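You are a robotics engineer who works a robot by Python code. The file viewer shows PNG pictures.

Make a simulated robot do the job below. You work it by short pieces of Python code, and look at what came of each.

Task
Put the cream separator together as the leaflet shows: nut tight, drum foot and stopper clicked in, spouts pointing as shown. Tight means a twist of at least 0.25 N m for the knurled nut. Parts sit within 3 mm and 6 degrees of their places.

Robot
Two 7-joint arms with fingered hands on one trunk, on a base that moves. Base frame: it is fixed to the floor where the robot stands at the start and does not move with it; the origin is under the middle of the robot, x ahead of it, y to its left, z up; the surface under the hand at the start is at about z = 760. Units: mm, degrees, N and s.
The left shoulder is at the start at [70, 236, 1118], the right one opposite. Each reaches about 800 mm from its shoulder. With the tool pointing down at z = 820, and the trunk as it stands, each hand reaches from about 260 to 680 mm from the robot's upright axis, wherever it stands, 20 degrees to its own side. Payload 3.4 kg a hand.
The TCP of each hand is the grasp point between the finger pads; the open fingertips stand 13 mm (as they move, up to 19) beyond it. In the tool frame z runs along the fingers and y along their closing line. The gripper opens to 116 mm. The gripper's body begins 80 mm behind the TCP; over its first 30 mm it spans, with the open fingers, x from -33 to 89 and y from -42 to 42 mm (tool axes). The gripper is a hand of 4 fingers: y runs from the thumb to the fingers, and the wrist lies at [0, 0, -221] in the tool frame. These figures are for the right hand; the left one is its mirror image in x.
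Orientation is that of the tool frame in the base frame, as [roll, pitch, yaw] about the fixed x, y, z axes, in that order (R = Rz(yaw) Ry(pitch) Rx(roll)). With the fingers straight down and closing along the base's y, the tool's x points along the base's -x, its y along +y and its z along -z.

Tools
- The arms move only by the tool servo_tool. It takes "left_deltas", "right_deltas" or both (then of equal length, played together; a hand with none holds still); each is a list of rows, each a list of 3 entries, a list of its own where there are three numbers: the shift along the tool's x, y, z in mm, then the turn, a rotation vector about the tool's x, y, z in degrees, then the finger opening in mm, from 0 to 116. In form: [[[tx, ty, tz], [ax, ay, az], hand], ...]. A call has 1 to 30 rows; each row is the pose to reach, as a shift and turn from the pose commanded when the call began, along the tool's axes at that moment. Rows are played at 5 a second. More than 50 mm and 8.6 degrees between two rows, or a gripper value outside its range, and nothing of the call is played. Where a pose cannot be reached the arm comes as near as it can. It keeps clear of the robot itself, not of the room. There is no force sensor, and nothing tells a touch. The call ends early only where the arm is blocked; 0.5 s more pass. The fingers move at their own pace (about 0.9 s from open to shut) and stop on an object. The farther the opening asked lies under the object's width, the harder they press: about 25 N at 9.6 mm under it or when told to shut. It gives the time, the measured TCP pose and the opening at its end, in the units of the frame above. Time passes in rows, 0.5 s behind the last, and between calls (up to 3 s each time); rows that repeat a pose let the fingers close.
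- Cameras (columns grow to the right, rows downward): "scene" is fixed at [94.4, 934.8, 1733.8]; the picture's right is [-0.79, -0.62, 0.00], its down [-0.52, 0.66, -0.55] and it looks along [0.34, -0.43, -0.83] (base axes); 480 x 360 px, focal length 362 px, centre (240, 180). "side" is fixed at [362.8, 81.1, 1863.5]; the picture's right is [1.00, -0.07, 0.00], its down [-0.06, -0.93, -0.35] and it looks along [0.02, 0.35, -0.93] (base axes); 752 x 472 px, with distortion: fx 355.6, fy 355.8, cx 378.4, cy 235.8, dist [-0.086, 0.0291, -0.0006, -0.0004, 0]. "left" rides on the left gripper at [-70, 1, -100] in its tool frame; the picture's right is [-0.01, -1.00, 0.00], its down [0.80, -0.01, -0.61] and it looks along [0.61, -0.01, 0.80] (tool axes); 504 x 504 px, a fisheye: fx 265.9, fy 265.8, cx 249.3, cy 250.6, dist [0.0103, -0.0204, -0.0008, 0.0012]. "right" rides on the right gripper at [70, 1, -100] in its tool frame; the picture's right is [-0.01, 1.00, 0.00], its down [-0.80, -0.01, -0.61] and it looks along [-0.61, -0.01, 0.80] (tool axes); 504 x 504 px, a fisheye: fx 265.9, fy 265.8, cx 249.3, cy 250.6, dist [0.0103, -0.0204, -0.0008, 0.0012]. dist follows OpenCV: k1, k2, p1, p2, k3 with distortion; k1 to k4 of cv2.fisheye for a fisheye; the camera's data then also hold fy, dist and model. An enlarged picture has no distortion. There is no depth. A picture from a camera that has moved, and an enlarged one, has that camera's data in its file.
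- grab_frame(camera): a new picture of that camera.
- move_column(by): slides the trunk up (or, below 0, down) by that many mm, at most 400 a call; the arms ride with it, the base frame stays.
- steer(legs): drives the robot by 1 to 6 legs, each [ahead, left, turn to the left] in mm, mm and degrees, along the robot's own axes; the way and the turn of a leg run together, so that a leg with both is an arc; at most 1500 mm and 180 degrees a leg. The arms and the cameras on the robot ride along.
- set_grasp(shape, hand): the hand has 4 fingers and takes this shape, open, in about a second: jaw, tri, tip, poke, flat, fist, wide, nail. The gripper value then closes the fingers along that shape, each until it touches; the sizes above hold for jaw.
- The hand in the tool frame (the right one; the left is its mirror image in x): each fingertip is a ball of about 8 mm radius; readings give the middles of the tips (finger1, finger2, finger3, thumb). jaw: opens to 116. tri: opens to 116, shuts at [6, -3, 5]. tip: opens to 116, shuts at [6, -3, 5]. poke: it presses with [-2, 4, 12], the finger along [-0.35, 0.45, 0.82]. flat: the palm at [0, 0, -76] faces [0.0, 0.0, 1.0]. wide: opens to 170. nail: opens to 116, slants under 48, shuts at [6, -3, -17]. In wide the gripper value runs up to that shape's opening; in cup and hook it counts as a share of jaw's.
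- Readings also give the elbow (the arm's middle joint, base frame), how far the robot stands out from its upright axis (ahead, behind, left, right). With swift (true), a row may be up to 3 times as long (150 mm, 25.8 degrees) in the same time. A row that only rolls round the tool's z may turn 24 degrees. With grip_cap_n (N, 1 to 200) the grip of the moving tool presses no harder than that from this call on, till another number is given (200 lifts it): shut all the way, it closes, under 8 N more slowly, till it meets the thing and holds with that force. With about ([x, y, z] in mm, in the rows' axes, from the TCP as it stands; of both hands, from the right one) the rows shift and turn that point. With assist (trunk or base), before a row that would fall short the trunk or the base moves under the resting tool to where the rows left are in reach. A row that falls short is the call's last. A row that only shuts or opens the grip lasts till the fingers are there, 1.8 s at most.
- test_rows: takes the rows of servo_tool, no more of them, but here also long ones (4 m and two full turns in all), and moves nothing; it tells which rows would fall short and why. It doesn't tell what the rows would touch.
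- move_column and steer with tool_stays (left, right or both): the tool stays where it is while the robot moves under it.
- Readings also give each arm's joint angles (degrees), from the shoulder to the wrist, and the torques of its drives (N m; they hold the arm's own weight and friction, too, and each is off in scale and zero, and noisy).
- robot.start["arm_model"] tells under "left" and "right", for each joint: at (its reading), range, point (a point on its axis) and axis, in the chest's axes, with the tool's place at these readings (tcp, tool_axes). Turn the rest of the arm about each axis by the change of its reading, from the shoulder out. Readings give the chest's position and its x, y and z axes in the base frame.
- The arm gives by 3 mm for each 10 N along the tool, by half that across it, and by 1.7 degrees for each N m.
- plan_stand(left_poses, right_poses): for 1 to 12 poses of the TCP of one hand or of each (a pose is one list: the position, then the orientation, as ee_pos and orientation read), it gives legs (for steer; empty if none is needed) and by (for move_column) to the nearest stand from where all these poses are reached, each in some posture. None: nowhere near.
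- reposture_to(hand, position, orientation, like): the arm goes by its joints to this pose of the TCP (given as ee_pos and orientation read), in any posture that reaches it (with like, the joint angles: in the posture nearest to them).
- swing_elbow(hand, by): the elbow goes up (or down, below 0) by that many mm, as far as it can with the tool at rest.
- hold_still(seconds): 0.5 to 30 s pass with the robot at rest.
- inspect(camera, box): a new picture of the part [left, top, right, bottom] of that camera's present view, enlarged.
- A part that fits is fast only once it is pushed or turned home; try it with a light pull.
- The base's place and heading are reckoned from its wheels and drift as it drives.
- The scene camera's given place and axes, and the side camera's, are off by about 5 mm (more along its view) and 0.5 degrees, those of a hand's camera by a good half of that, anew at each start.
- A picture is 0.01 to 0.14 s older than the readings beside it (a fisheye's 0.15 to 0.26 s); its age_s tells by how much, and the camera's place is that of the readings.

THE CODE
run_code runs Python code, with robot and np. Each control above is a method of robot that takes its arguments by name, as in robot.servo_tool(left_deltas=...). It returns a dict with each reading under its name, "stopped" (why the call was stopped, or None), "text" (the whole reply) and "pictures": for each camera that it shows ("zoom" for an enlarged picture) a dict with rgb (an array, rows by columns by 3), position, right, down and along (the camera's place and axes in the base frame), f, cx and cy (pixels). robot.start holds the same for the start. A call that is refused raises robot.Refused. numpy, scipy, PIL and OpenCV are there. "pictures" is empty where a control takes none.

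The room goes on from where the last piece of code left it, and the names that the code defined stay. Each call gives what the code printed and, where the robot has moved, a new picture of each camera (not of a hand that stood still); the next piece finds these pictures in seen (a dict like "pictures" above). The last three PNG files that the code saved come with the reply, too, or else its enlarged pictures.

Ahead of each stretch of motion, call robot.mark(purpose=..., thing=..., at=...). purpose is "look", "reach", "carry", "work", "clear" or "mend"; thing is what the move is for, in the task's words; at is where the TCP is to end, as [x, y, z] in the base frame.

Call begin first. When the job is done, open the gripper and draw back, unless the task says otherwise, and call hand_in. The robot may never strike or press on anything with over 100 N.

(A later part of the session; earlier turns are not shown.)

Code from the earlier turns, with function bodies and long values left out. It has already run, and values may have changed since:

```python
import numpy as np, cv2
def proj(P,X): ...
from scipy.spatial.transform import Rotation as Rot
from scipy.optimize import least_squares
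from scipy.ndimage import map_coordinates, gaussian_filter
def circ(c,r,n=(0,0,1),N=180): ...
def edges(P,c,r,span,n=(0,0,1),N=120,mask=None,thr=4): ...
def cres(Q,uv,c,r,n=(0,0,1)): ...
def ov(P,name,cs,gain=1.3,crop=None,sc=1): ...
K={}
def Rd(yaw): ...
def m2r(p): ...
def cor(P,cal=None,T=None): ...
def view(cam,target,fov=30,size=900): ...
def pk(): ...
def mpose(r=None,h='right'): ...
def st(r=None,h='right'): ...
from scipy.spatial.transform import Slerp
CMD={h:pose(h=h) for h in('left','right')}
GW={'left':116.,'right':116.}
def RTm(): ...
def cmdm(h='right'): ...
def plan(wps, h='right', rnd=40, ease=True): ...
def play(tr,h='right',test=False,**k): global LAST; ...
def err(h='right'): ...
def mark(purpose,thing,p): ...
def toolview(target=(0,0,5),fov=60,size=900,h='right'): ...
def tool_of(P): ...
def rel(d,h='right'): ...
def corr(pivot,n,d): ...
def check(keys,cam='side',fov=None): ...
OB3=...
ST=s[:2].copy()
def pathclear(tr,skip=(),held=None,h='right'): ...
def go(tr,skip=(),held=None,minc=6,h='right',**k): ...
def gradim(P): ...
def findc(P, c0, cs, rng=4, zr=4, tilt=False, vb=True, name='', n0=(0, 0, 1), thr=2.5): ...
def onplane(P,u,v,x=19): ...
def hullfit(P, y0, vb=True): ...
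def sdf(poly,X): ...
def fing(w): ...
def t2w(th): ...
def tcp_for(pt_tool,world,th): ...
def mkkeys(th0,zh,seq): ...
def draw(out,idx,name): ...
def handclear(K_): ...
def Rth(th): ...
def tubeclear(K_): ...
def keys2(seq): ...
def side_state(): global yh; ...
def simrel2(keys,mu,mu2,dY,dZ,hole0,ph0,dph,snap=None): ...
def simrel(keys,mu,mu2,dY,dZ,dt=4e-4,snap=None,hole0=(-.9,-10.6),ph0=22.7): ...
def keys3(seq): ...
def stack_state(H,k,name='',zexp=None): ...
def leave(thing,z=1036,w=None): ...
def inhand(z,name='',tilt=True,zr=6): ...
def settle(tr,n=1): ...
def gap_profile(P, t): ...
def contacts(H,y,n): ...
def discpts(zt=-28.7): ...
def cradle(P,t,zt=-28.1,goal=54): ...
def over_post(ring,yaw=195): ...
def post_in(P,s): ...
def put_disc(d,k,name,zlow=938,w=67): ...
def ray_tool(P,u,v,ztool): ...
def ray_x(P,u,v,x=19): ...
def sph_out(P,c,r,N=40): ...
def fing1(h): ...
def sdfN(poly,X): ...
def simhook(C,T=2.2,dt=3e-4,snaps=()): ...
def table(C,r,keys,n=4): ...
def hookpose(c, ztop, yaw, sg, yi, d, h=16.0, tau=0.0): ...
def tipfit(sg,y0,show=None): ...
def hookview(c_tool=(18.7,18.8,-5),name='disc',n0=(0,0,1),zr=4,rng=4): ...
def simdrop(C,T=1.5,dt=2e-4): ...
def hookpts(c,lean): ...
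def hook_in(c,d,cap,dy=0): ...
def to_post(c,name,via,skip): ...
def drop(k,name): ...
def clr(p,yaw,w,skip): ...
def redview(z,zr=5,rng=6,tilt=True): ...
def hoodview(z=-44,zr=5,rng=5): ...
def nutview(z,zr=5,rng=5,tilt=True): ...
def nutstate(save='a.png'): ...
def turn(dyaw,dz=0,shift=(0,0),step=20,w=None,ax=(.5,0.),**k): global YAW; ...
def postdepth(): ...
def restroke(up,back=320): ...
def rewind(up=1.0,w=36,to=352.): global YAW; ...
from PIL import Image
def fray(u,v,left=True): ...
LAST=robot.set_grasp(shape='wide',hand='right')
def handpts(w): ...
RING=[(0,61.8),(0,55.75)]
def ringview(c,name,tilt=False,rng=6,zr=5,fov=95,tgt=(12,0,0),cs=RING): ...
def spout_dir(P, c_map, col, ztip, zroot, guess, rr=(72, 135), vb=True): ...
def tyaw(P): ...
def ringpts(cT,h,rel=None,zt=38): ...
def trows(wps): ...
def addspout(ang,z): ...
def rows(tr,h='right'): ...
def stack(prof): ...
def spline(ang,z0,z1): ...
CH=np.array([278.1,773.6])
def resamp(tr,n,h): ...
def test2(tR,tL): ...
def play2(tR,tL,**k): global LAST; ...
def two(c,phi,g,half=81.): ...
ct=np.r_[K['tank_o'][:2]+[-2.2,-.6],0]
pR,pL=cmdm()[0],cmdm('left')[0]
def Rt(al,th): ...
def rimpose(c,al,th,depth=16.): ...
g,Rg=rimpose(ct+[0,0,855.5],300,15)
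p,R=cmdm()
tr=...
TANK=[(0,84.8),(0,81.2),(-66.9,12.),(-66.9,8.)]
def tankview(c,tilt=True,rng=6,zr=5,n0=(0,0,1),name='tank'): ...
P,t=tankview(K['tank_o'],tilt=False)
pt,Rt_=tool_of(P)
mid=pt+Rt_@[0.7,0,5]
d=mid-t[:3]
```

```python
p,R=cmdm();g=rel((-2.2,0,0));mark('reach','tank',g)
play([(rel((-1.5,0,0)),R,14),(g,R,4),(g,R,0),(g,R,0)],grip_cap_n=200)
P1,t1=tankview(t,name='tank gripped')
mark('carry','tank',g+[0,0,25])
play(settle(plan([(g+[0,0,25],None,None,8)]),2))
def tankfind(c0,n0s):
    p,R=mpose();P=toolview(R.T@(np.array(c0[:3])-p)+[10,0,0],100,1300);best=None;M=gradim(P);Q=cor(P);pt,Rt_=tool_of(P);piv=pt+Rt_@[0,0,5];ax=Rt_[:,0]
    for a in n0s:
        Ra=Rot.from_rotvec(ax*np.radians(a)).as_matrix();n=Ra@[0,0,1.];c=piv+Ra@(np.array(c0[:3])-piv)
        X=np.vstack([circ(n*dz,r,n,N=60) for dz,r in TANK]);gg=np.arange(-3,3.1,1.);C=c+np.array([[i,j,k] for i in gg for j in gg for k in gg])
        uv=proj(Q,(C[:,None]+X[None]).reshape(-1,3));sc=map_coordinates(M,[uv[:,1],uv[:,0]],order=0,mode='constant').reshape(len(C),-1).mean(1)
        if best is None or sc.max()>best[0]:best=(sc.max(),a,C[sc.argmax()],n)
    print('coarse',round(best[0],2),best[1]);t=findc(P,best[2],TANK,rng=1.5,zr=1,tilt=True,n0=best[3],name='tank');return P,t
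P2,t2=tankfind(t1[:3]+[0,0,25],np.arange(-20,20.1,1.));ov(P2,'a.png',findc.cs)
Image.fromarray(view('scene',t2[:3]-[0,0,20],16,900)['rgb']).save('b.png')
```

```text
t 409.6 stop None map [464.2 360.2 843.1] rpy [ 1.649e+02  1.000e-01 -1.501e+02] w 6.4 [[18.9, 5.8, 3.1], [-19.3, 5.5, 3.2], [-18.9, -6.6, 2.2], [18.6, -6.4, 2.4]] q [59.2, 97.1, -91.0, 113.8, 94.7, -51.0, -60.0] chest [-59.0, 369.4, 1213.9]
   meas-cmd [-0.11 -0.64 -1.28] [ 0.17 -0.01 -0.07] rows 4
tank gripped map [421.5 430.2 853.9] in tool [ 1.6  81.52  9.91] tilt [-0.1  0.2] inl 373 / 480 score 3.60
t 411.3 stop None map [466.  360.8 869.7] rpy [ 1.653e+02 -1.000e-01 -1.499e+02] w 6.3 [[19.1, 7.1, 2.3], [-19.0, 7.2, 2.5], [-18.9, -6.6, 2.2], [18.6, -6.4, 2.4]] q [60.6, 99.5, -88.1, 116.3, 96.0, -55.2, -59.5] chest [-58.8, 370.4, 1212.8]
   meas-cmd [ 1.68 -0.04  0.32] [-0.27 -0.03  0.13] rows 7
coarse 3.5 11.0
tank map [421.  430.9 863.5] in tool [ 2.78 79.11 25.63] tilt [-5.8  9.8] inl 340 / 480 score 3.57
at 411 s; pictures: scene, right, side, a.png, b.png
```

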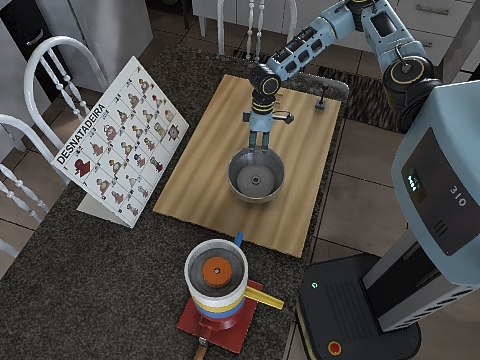

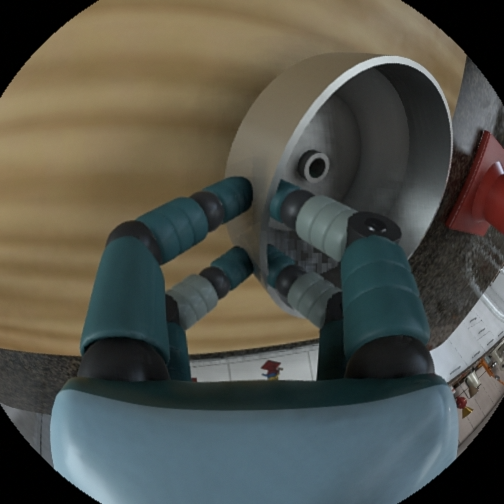

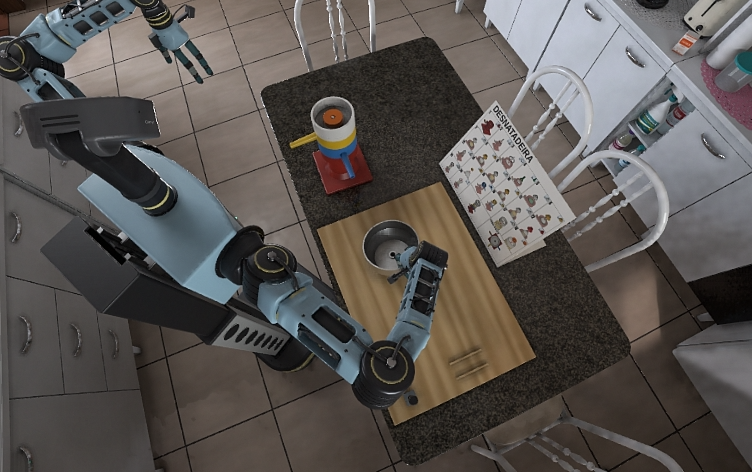

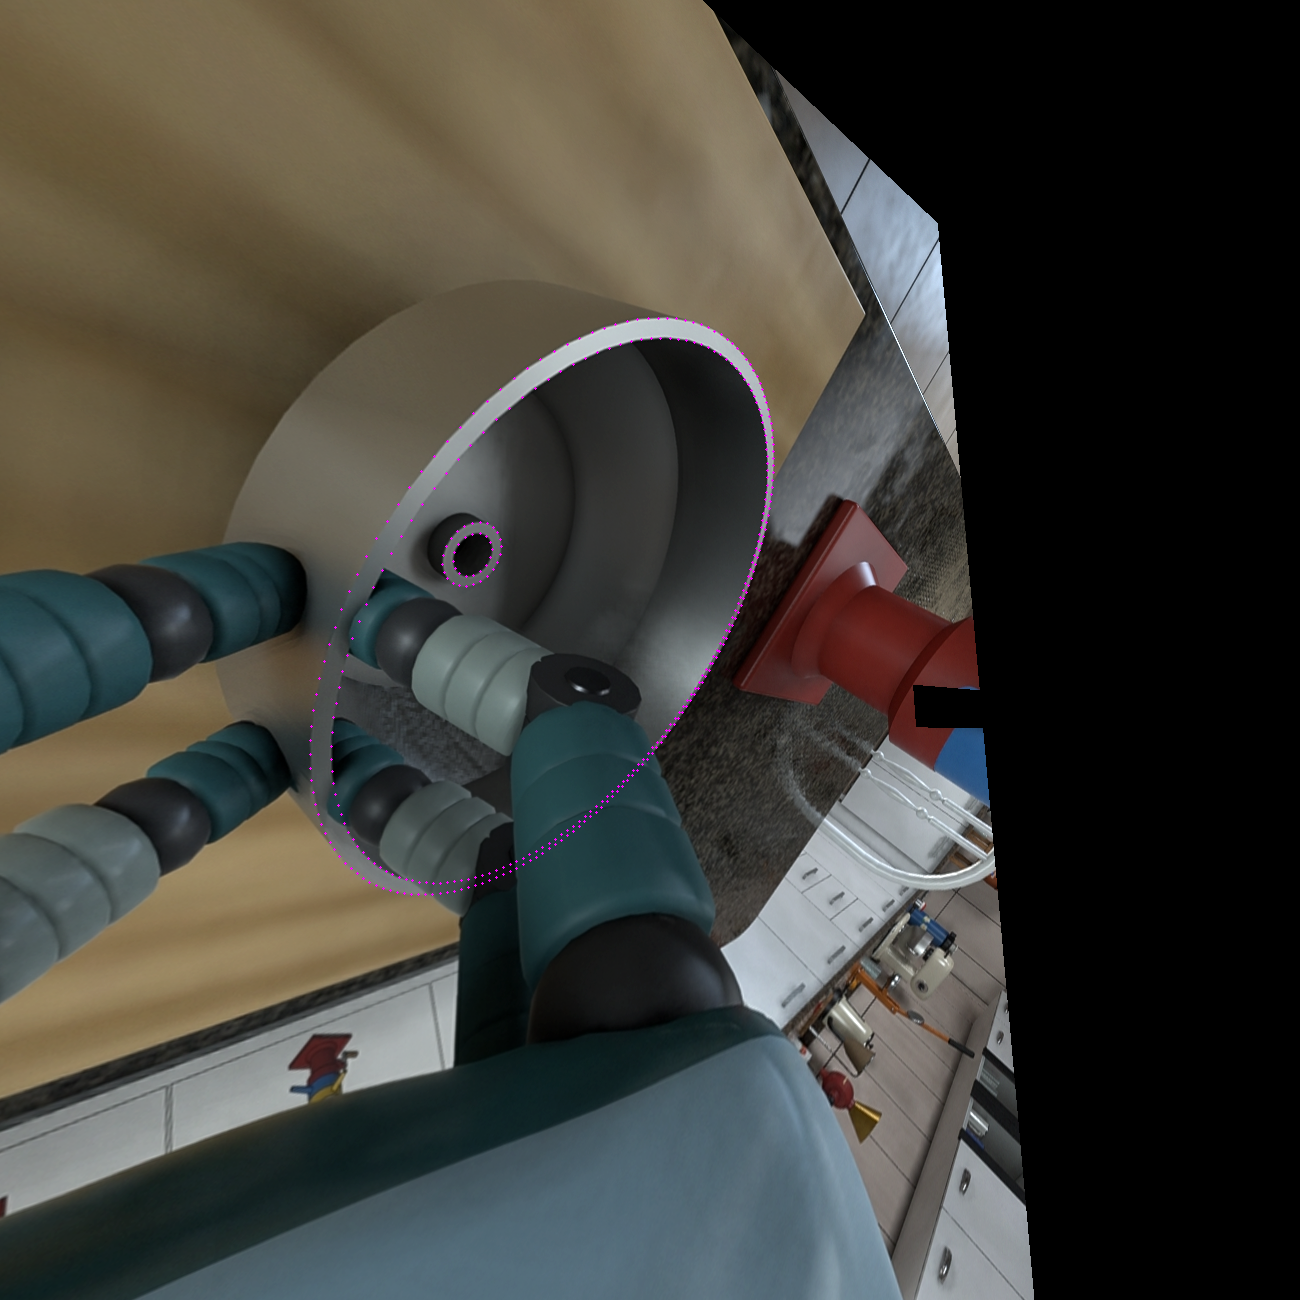

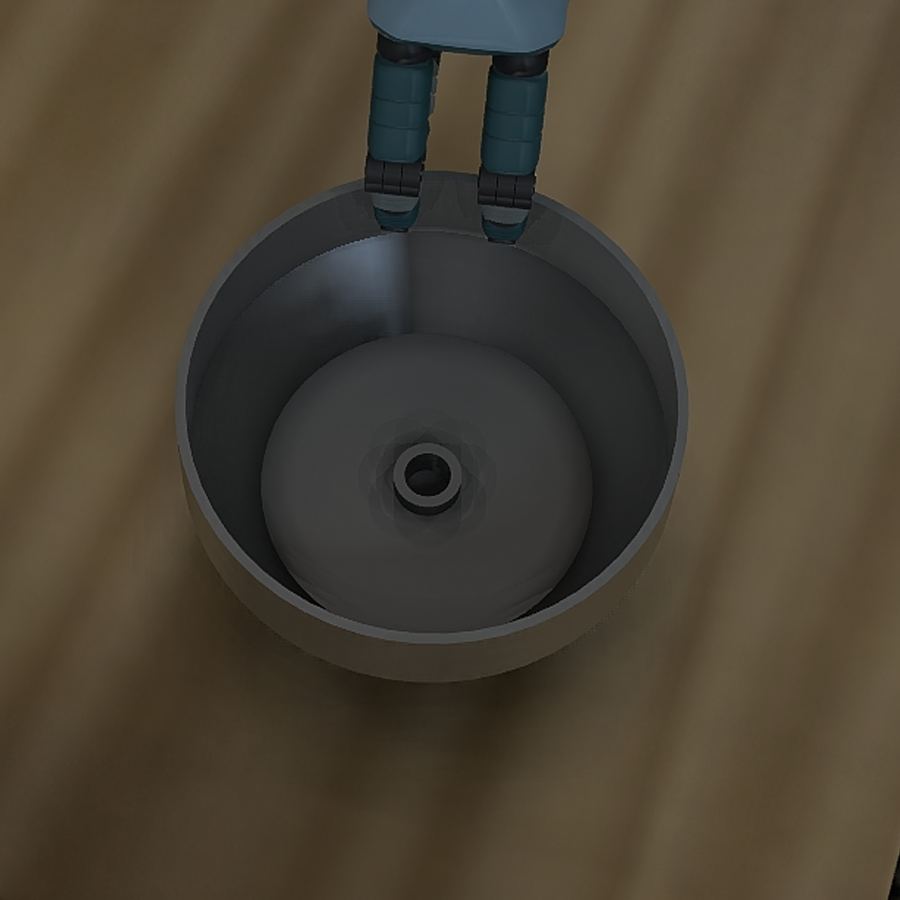

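```python
def lean(dth,dp=(0,0,0),piv=(0,0,3)):
    p,R=cmdm();pv=p+R@np.array(piv,float);y=R[:,1].copy();y[2]=0;u=-y/np.linalg.norm(y);Ra=Rot.from_rotvec(np.cross([0,0,1],u)*np.radians(dth)).as_matrix()
    return pv+Ra@(p-pv)+np.array(dp,float),Ra@R
g,Rg=lean(18,(0,0,10));print(np.degrees(np.arccos(-Rg[2,2])));mark('carry','tank',g)
tr=settle(plan([(g,Rg,None,2.5)]),2);play(tr,test=True);play(tr)
def tankfind2(Pprev,tprev,span=20):
    # search about the pinch line, starting from the pose the tank had in the hand
    p0,R0=tool_of(Pprev);cT=R0.T@(tprev[:3]-p0);nT=R0.T@np.r_[tprev[3:5],1];nT/=np.linalg.norm(nT)
    P=toolview(cT+[10,0,0],100,1300);best=None;M=gradim(P);Q=cor(P);pt,R1=tool_of(P);piv=np.array([0,0,3.])
    gg=np.arange(-3,3.1,1.);D=np.array([[i,j,k] for i in gg for j in gg for k in gg])
    for a in np.arange(-span,span+.1,1.):
        Ra=Rot.from_rotvec([np.radians(a),0,0]).as_matrix();n=R1@Ra@nT;c=pt+R1@(piv+Ra@(cT-piv))
        X=np.vstack([circ(n*dz,r,n,N=60) for dz,r in TANK]);C=c+D
        uv=proj(Q,(C[:,None]+X[None]).reshape(-1,3));sc=map_coordinates(M,[uv[:,1],uv[:,0]],order=0,mode='constant').reshape(len(C),-1).mean(1)
        if best is None or sc.max()>best[0]:best=(sc.max(),a,C[sc.argmax()],n)
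    t=findc(P,best[2],TANK,rng=1.5,zr=1,tilt=True,n0=best[3],name='tank');n=np.r_[t[3:5],1];n/=np.linalg.norm(n);nT=R1.T@n
    d=pt+R1@[0,0,3]-t[:3];print('swing',best[1],'angle in hand %.1f roll %.1f'%(np.degrees(np.arctan2(nT[1],-nT[2])),np.degrees(np.arcsin(nT[0]))),'pinch depth %.1f'%(-d@n),'foot centre',(t[:3]-85*n).round(1))
    return P,t
P3,t3=tankfind2(P2,t2);ov(P3,'a.png',findc.cs)
Image.fromarray(view('scene',t3[:3]-[0,0,20],16,900)['rgb']).save('b.png')
```

```text
32.99999999999998
7 rows: every row is in reach
right fingertips at the last pose, as now bent (base frame): [[443.0, 367.0, 879.0], [475.0, 386.0, 879.0], [481.0, 376.0, 873.0], [449.0, 357.0, 873.0]]
t 413.2 stop None map [466.2 360.6 876.7] rpy [ 147.3   -0.3 -149.8] w 6.1 [[19.2, 6.6, 3.4], [-19.3, 7.6, 4.1], [-18.9, -6.6, 2.2], [18.6, -6.4, 2.4]] q [65.3, 102.6, -96.5, 107.5, 124.7, -51.5, -88.2] chest [-57.9, 368.5, 1211.3]
   meas-cmd [ 1.45  0.51 -2.29] [-0.37  0.14  0.23] rows 7
tank map [422.  429.9 891.3] in tool [ 2.85 77.19 33.21] tilt [ 0.4 -1.5] inl 333 / 480 score 3.53
swing 5.0 angle in hand 31.3 roll 0.7 pinch depth 14.3 foot centre [421.5 432.2 806.4]
at 413 s; pictures: scene, right, side, a.png, b.png
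```

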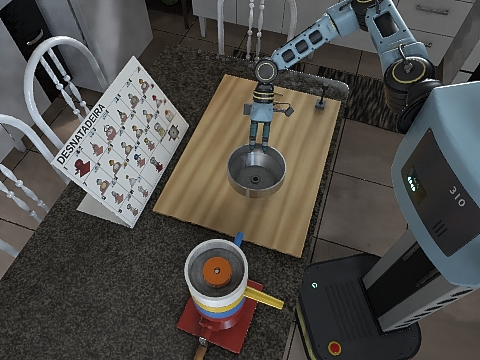

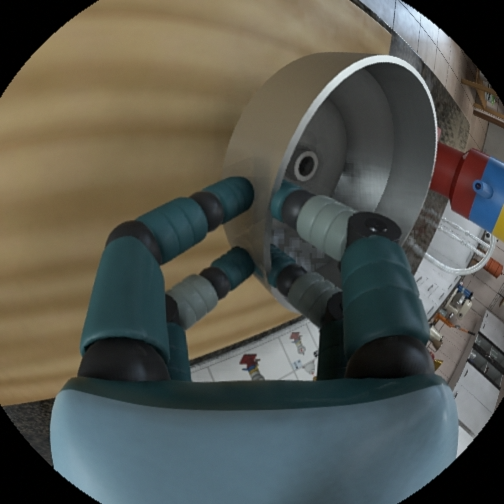

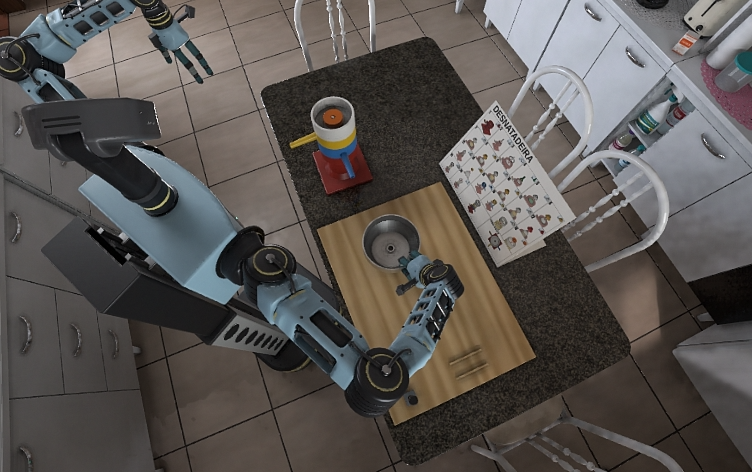

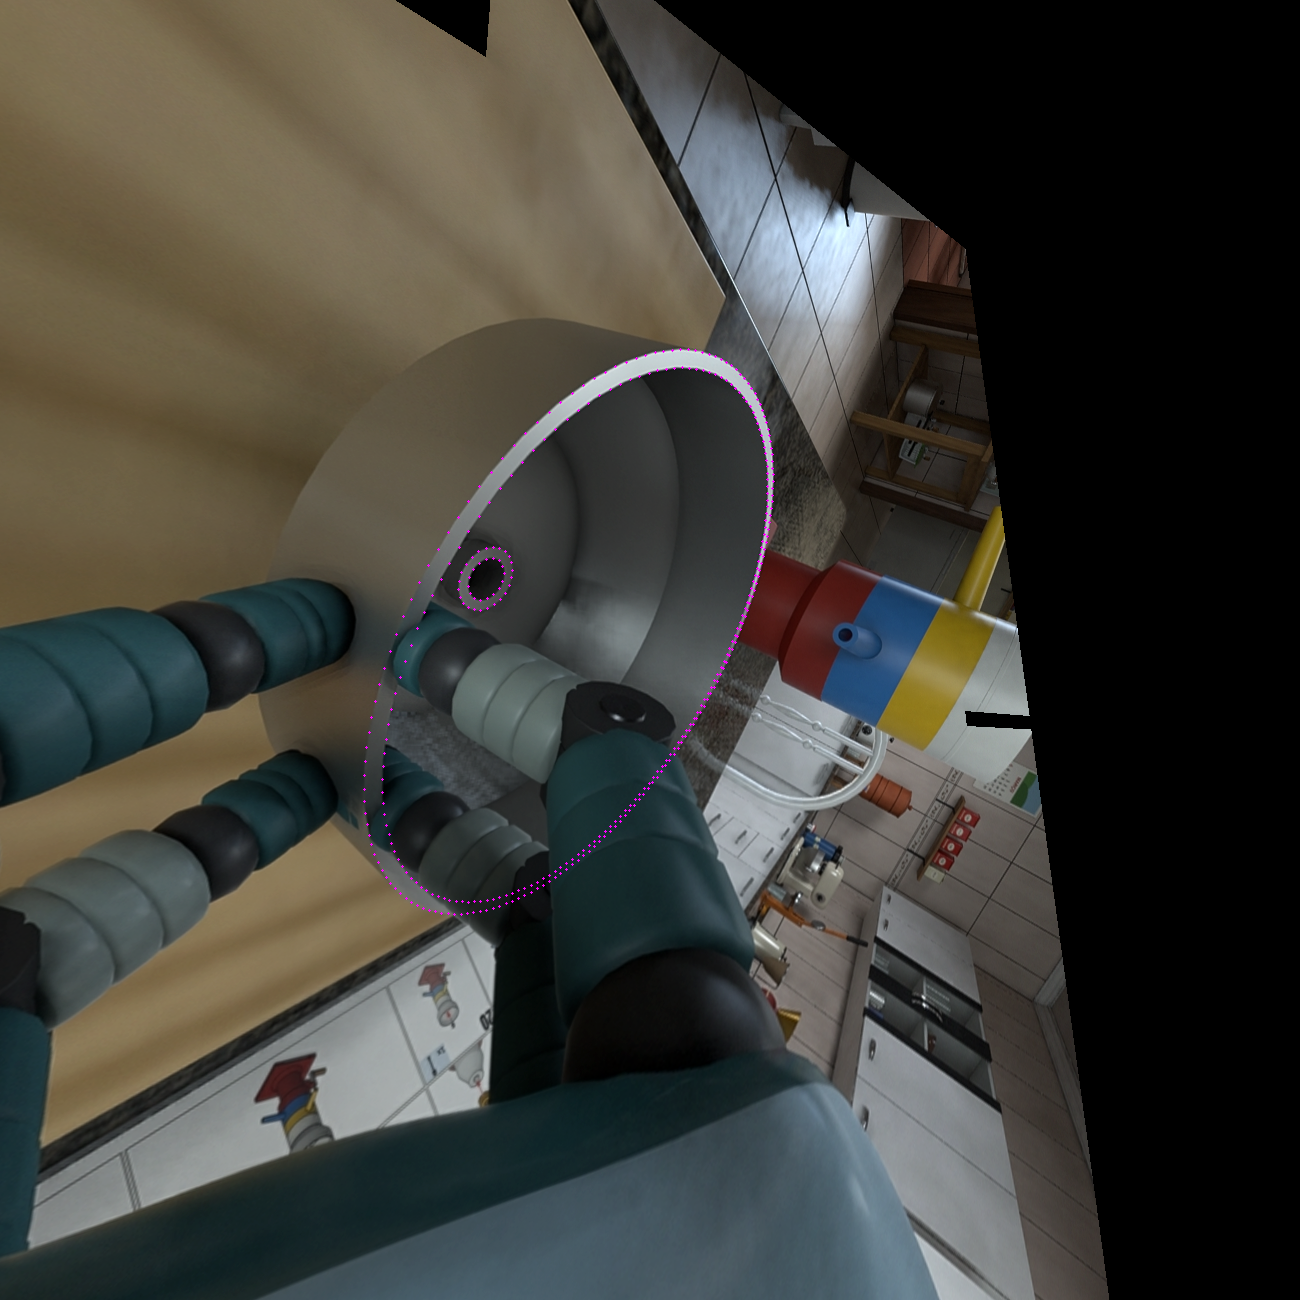

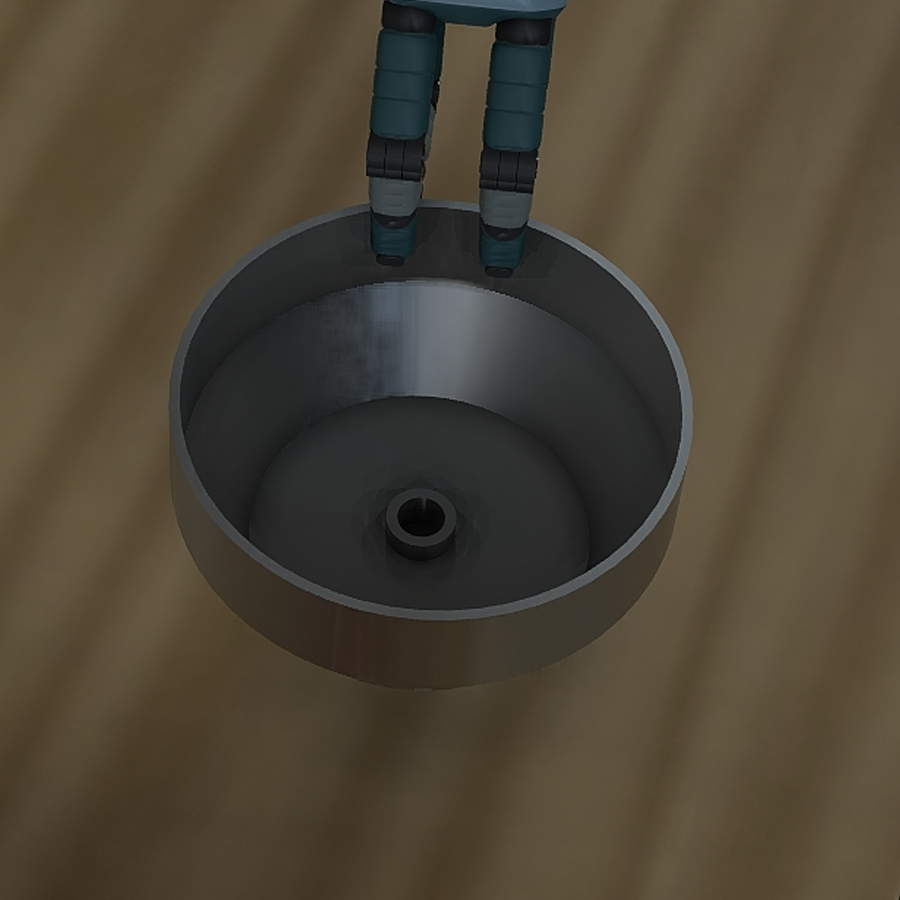

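```python
p0,R0=tool_of(P3);cT=R0.T@(t3[:3]-p0);nT=R0.T@np.r_[t3[3:5],1];nT/=np.linalg.norm(nT)
held=np.vstack([circ(cT+nT*dz,r,nT,N=36) for dz,r in((0,85),(-33,85),(-55,73),(-78,62),(-85,55))]);OB3.pop('tank',None)
p,R=cmdm()
def tpose(c): return np.array(c,float)-R@cT
tr=settle(plan([(tpose((415,455,990)),None,None,28),(tpose((360,590,1150)),None,None,34),(tpose(np.r_[CH+[15,-35],1166]),None,None,34),(tpose(np.r_[CH,1166]),None,None,18),(tpose(np.r_[CH,1150]),None,None,8)],rnd=[60,70,20,8]),2)
print(len(tr));mark('carry','tank',tpose(np.r_[CH,1128]));go(tr,held=held,minc=8)
P4,t4=tankfind2(P3,t3,8);ov(P4,'a.png',findc.cs)
Pb=view('scene',np.r_[ST,1090],22,1000);ts=findc(Pb,t4[:3],TANK[:2],rng=5,zr=4,tilt=True,n0=np.r_[t4[3:5],1],name='tank (scene)');Pa=view('side',np.r_[ST,1080],17,1000)
Image.fromarray(np.hstack([Pa['rgb'],ov(Pb,None,findc.cs)])).save('b.png')
```

```text
22
clearance {'stand': (15.0, 19)}
t 418.3 stop None map [ 325.1  702.5 1135.7] rpy [ 147.4   -0.3 -149.8] w 5.7 [[19.2, 6.6, 3.4], [-19.3, 7.6, 4.1], [-18.9, -6.6, 2.2], [19.0, -7.1, 2.5]] q [90.5, 44.2, -71.8, 100.9, 101.6, -76.2, -13.3] chest [-57.8, 372.1, 1215.5]
   meas-cmd [ 3.12 -0.78 -0.1 ] [-0.46  0.09  0.23] rows 22
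tank map [ 279.9  772.1 1145.9] in tool [ 3.92 74.44 32.49] tilt [ 0.4 -2.5] inl 210 / 480 score 3.36
swing -1.0 angle in hand 30.4 roll 1.1 pinch depth 12.2 foot centre [ 279.3  775.7 1060.9]
tank (scene) map [ 278.9  772.1 1145.5] in tool  tilt [-1.1 -1.7] inl 222 / 240 score 3.43
at 418 s; pictures: scene, right, side, a.png, b.png
```

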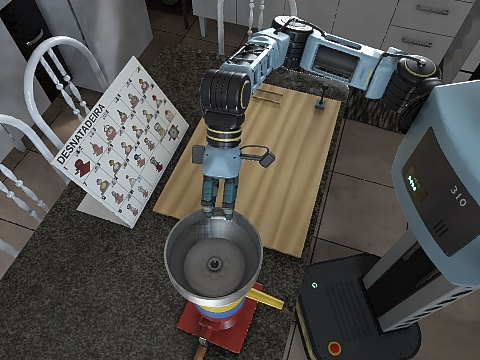

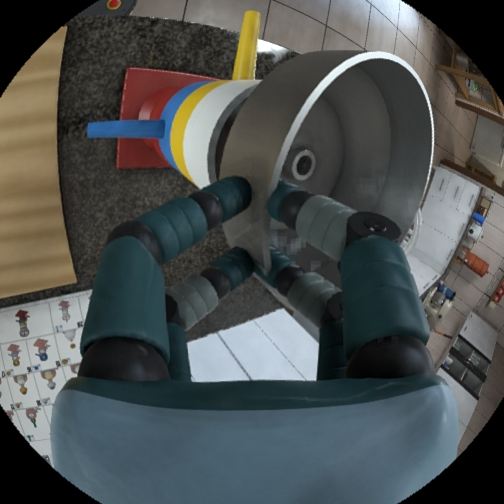

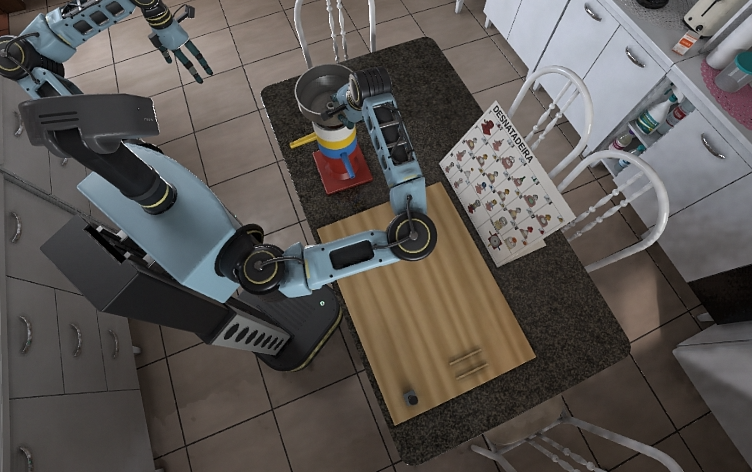

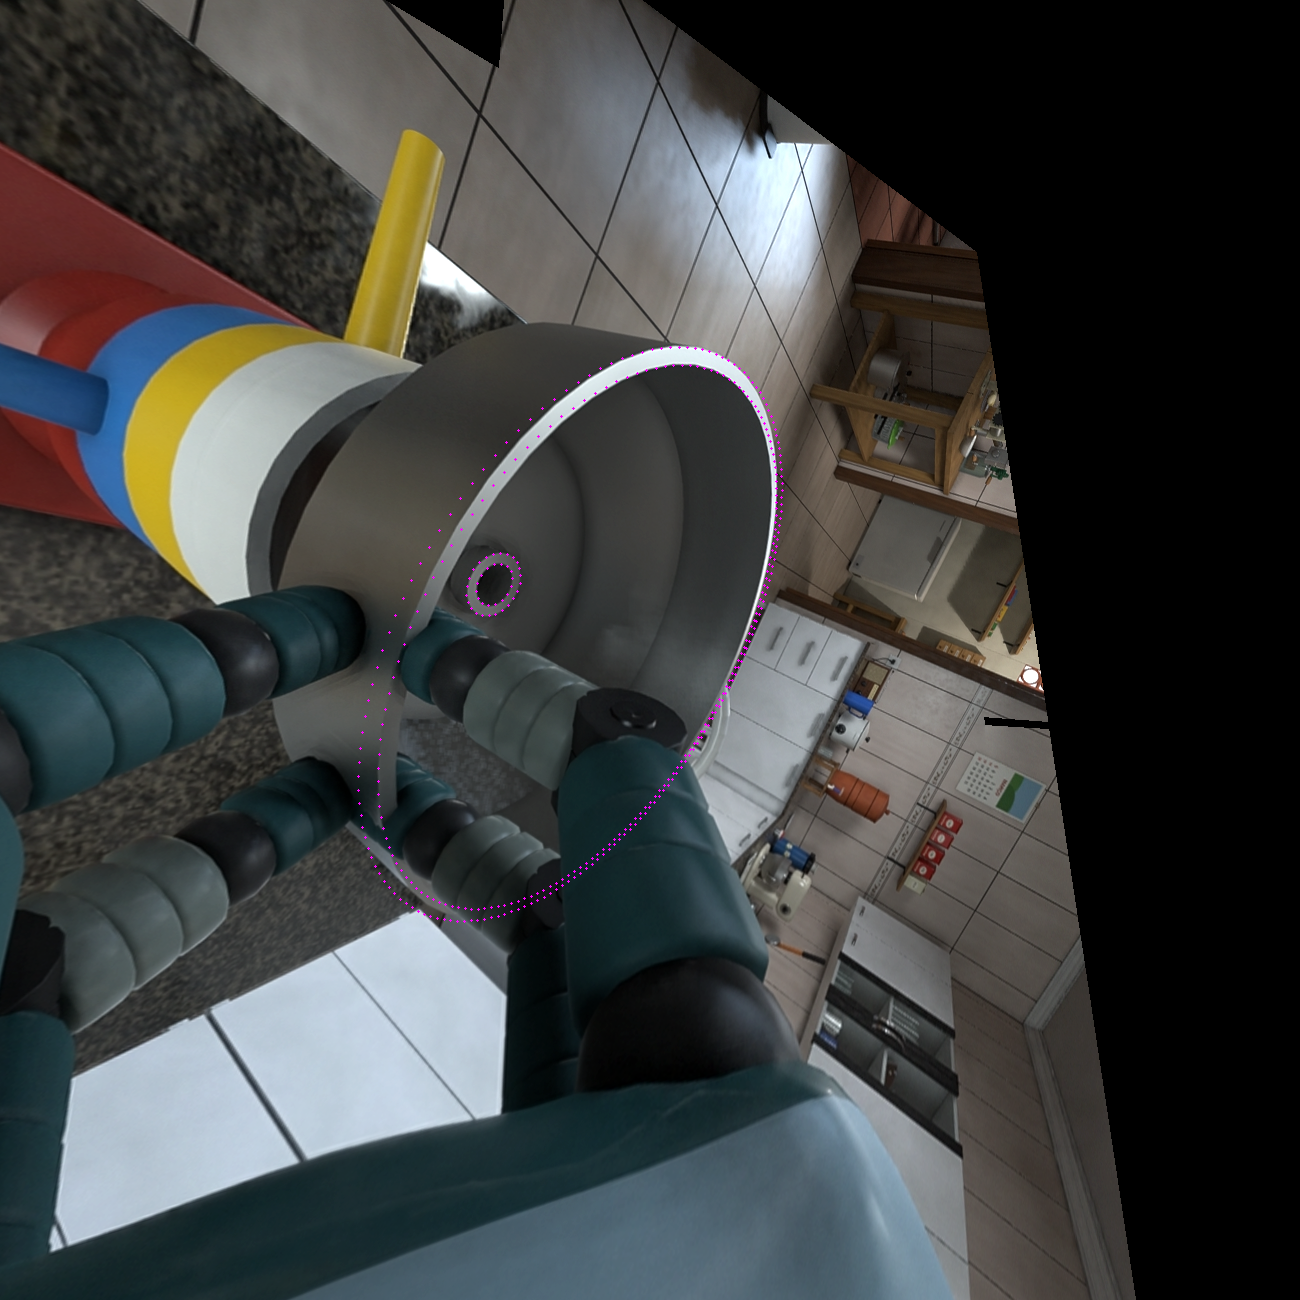

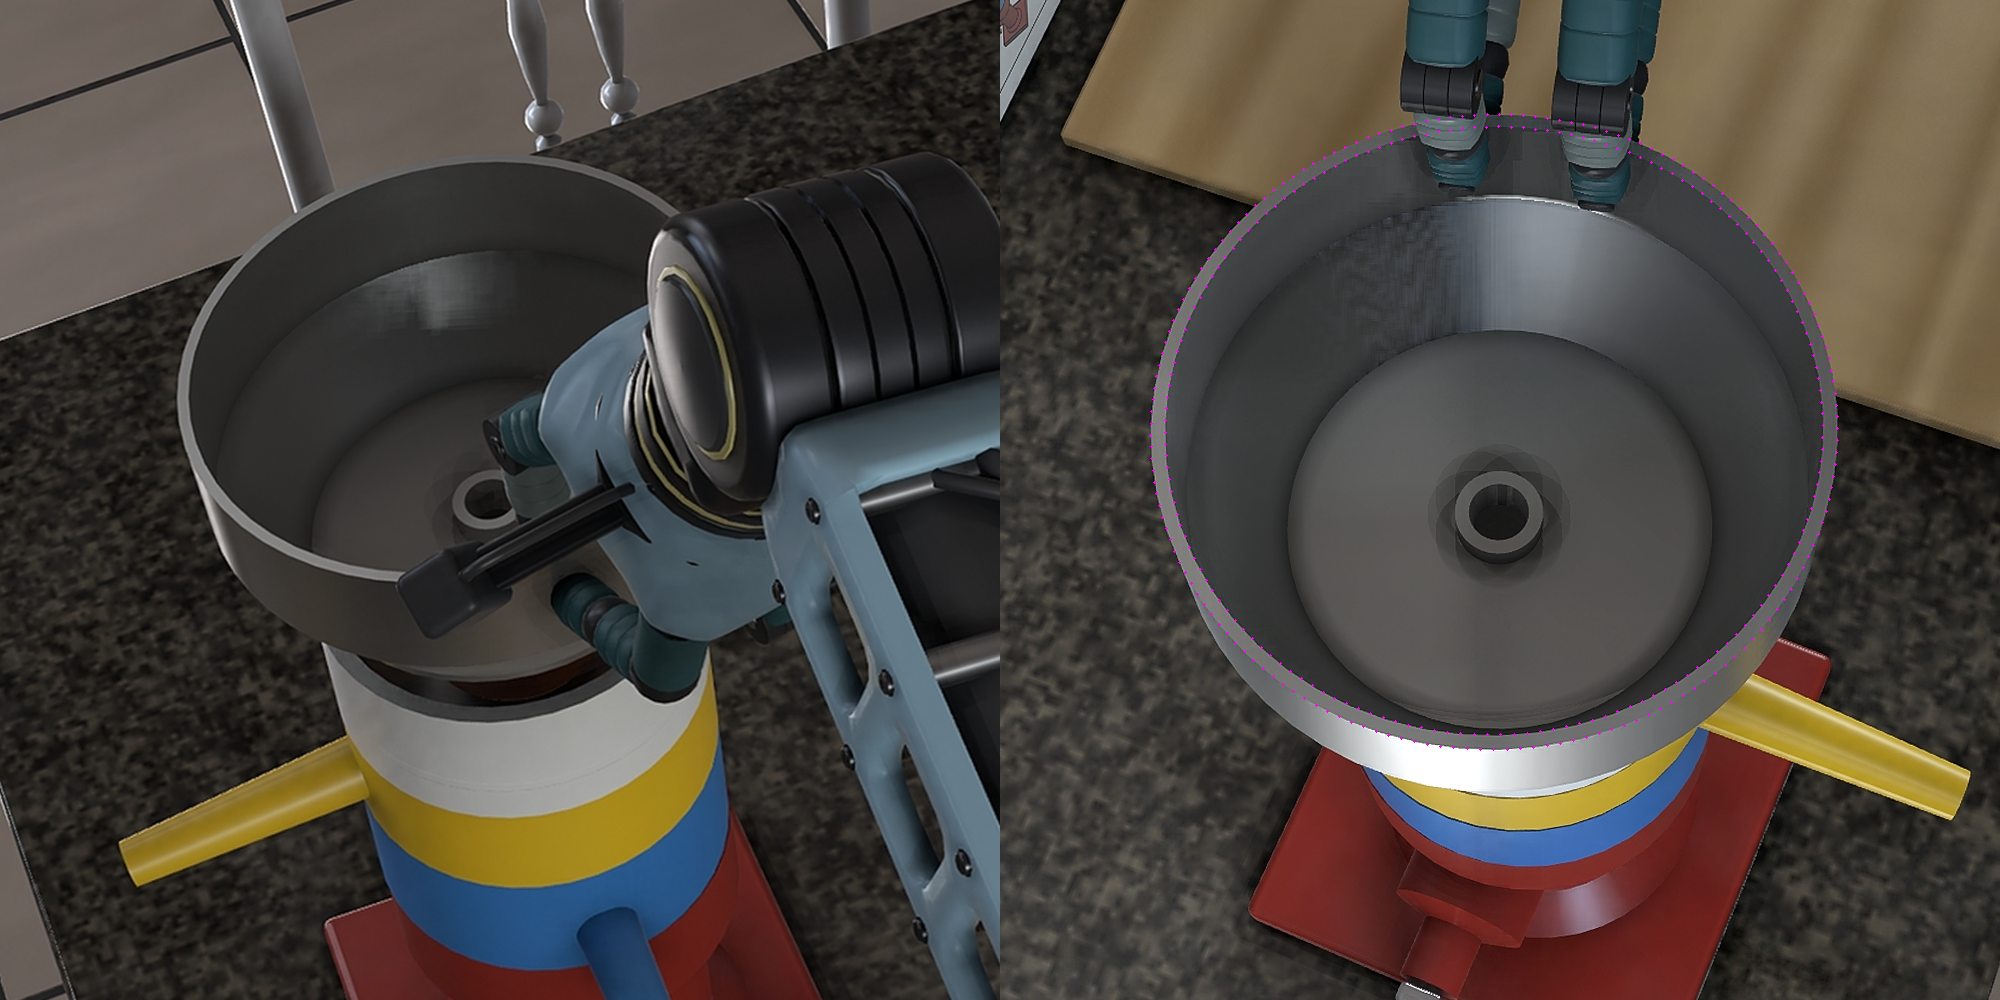

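```python
ts=findc(Pb,ts[:3],TANK,rng=1.5,zr=2,tilt=True,n0=np.r_[ts[3:5],1],name='tank (scene, with nozzle)');cs_s=list(findc.cs)
ta=findc(Pa,ts[:3],TANK,rng=3,zr=3,tilt=True,n0=np.r_[ts[3:5],1],name='tank (side)');cs_a=list(findc.cs)
ch_a=findc(Pa,np.r_[279.8,772.6,1048.],RING,rng=1,zr=1,name='chamber (side)')
best=None
for dz in(-1.5,0,1.5):
  for dy in(-1.5,0,1.5):
    for tx,ty in((0,0),(.01,0),(-.01,0),(0,.012),(0,-.012)):
        y=np.r_[ts[:3]+[0,dy,dz],ts[3:5]+[tx,ty]];Q=cor(P4)
        for sp in(2.,1.2,.7):
            ax=lambda y:np.r_[y[3:5],1]/np.linalg.norm(np.r_[y[3:5],1])
            E=[edges(P4,y[:3]+ax(y)*d,r,sp,ax(y),thr=2.5) for d,r in TANK]
            s=least_squares(lambda z:np.concatenate([cres(Q,e,z[:3]+ax(z)*d,r,ax(z)) for e,(d,r) in zip(E,TANK) if len(e)]),y,loss='cauchy',f_scale=.2);y=s.x
        n=int((np.abs(s.fun)<.2).sum())
        if best is None or n>best[0]:best=(n,y)
t4=best[1];print('hand',best[0],t4[:3].round(1),np.degrees(t4[3:]).round(2))
for nm,y in(('scene',ts),('side',ta),('hand',t4)): print(nm,'foot',(y[:3]-85*ax(y)).round(1))
pt,R1=tool_of(P4);d=pt+R1@[0,0,3]-t4[:3];nT4=R1.T@ax(t4);print('pinch depth',-d@ax(t4),'angle',np.degrees(np.arctan2(nT4[1],-nT4[2])),np.degrees(np.arcsin(nT4[0])))
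Ph=toolview(R1.T@(np.r_[CH,1030]-pt)+[0,0,0],70,1000);ch_h=findc(Ph,np.r_[CH,1048.7],RING+[(-50,61.8),(-90,61.8),(-140,61.8)],rng=4,zr=4,name='chamber (hand)')
Image.fromarray(np.hstack([cv2.resize(ov(P4,None,[np.r_[t4[:3]+ax(t4)*d,r,ax(t4)] for d,r in TANK])[250:1050,100:900],(1000,1000)),ov(Ph,None,findc.cs)])).save('a.png')
Image.fromarray(np.hstack([ov(Pa,None,cs_a),ov(Pb,None,cs_s)])).save('b.png')
```

```text
tank (scene, with nozzle) map [ 278.9  772.1 1145.5] in tool  tilt [-1.1 -1.7] inl 458 / 480 score 3.83
tank (side) map [ 278.7  772.6 1144.4] in tool  tilt [-1.2 -1.6] inl 320 / 480 score 3.46
chamber (side) map [ 280.4  770.9 1048.5] in tool  tilt [0. 0.] inl 80 / 240 score 2.28
hand 333 [ 278.   774.1 1145. ] [-1.11 -1.58]
scene foot [ 280.6  774.5 1060.6]
side foot [ 280.5  774.9 1059.5]
hand foot [ 279.7  776.5 1060. ]
pinch depth 13.478574584432298 angle 31.872552936182686 1.9705385216874507
chamber (hand) map [ 279.9  773.2 1045.8] in tool [  3.01  21.18 117.25] tilt [0. 0.] inl 95 / 600 score 2.22
at 418 s; pictures: a.png, b.png
```

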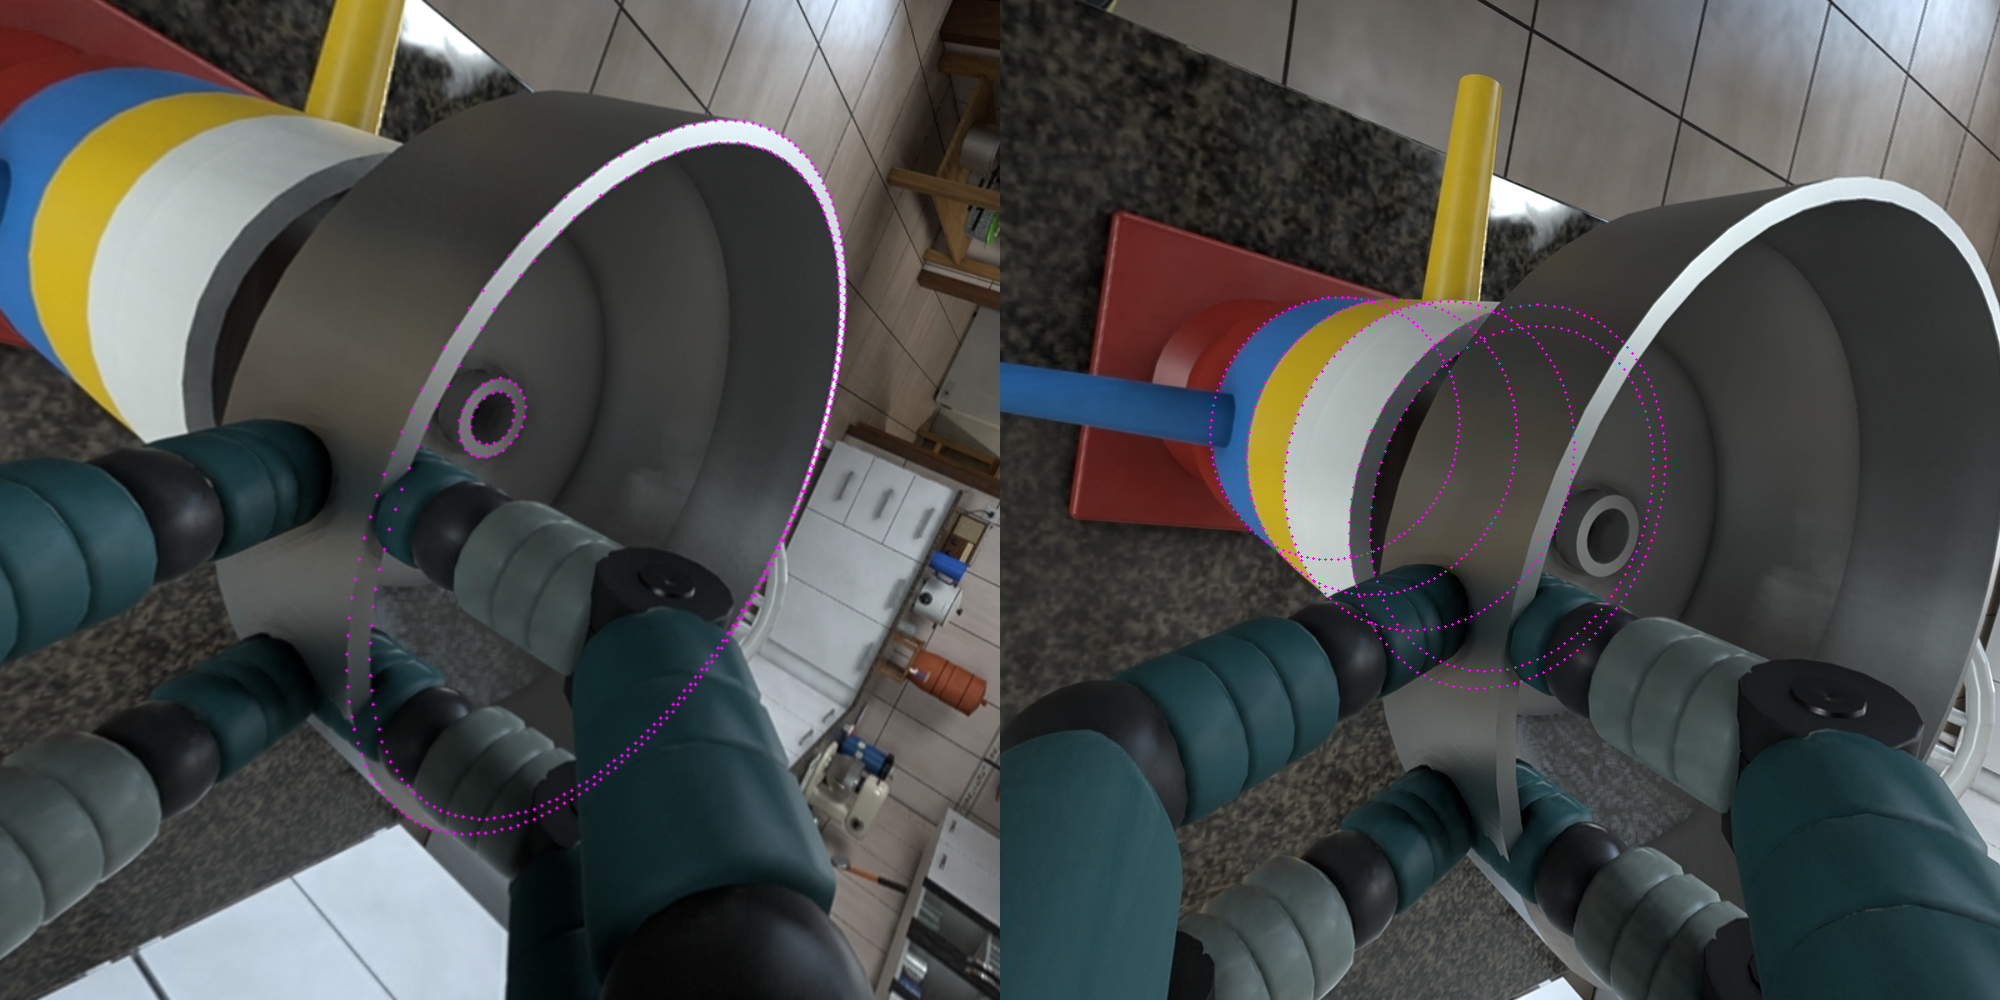

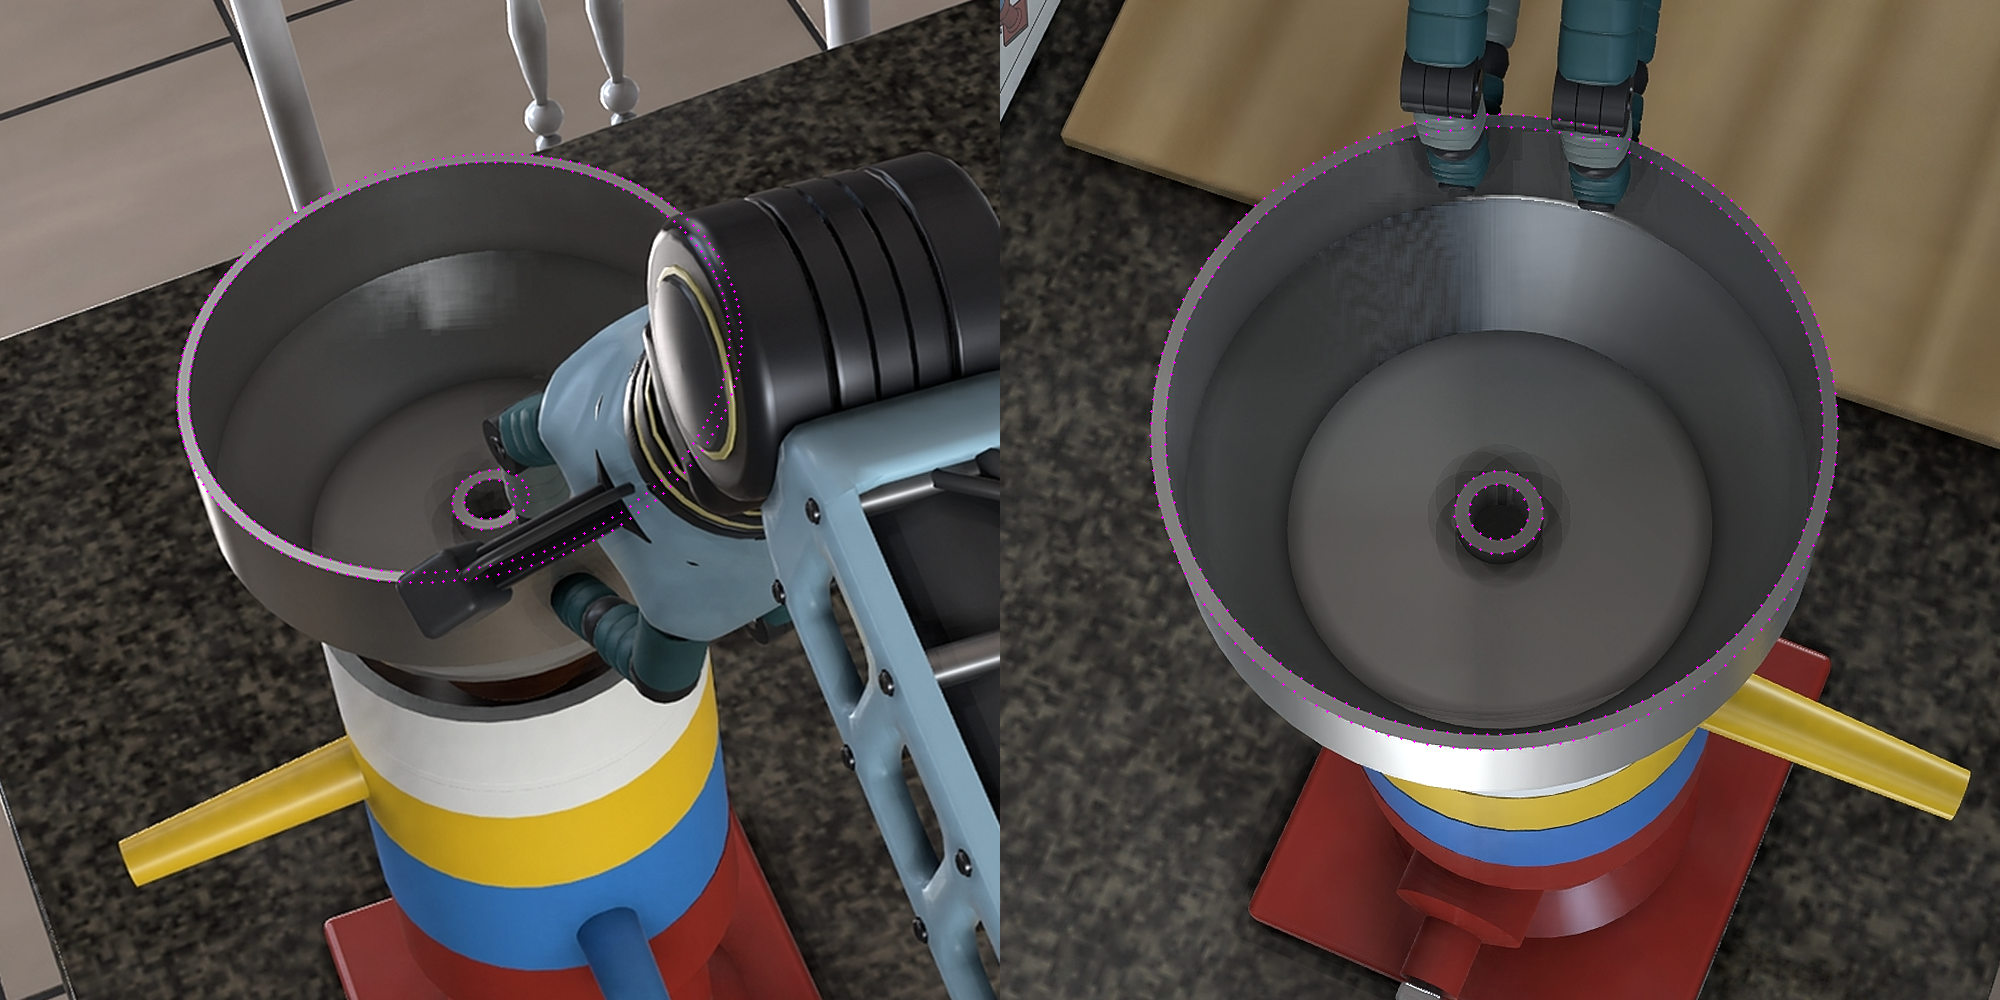

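```python
CHS=np.array([279.9,772.4]);ft=ts[:3]-85*ax(ts)
g,Rg=corr(ft,ax(ts),np.r_[CHS-ft[:2],-8]);mark('carry','tank',g+[0,0,-11])
play(settle(plan([(g,Rg,None,3.5)],ease=False),2))
Pb=view('scene',np.r_[ST,1090],22,1000);ts=findc(Pb,np.r_[CHS,1137.5],TANK,rng=4,zr=3,tilt=True,name='tank (scene)');ft=ts[:3]-85*ax(ts);print('foot',ft.round(1));cs_s=list(findc.cs)
Pa=view('side',np.r_[ST,1080],17,1000);ta=findc(Pa,ts[:3],TANK,rng=2,zr=2,tilt=True,n0=np.r_[ts[3:5],1],name='tank (side)');print('foot',(ta[:3]-85*ax(ta)).round(1))
Image.fromarray(np.hstack([ov(Pa,None,[]),ov(Pb,None,cs_s)])).save('b.png')
```

```text
t 419.4 stop None map [ 323.9  703.3 1129.9] rpy [ 148.   -2. -150.] w 5.7 [[19.2, 6.6, 3.4], [-19.3, 7.6, 4.1], [-18.9, -6.6, 2.2], [19.0, -7.1, 2.5]] q [89.9, 43.6, -71.9, 99.5, 102.5, -76.9, -13.7] chest [-57.9, 372.1, 1215.5]
   meas-cmd [ 1.11 -0.04  0.92] [-0.18  0.12  0.05] rows 4
tank (scene) map [ 279.9  772.2 1138.9] in tool  tilt [ 0.2 -0.3] inl 451 / 480 score 3.84
foot [ 279.6  772.6 1053.9]
tank (side) map [ 279.7  772.6 1137.9] in tool  tilt [ 0.1 -0.2] inl 313 / 480 score 3.57
foot [ 279.5  773.  1052.9]
at 419 s; pictures: scene, right, side, b.png
```

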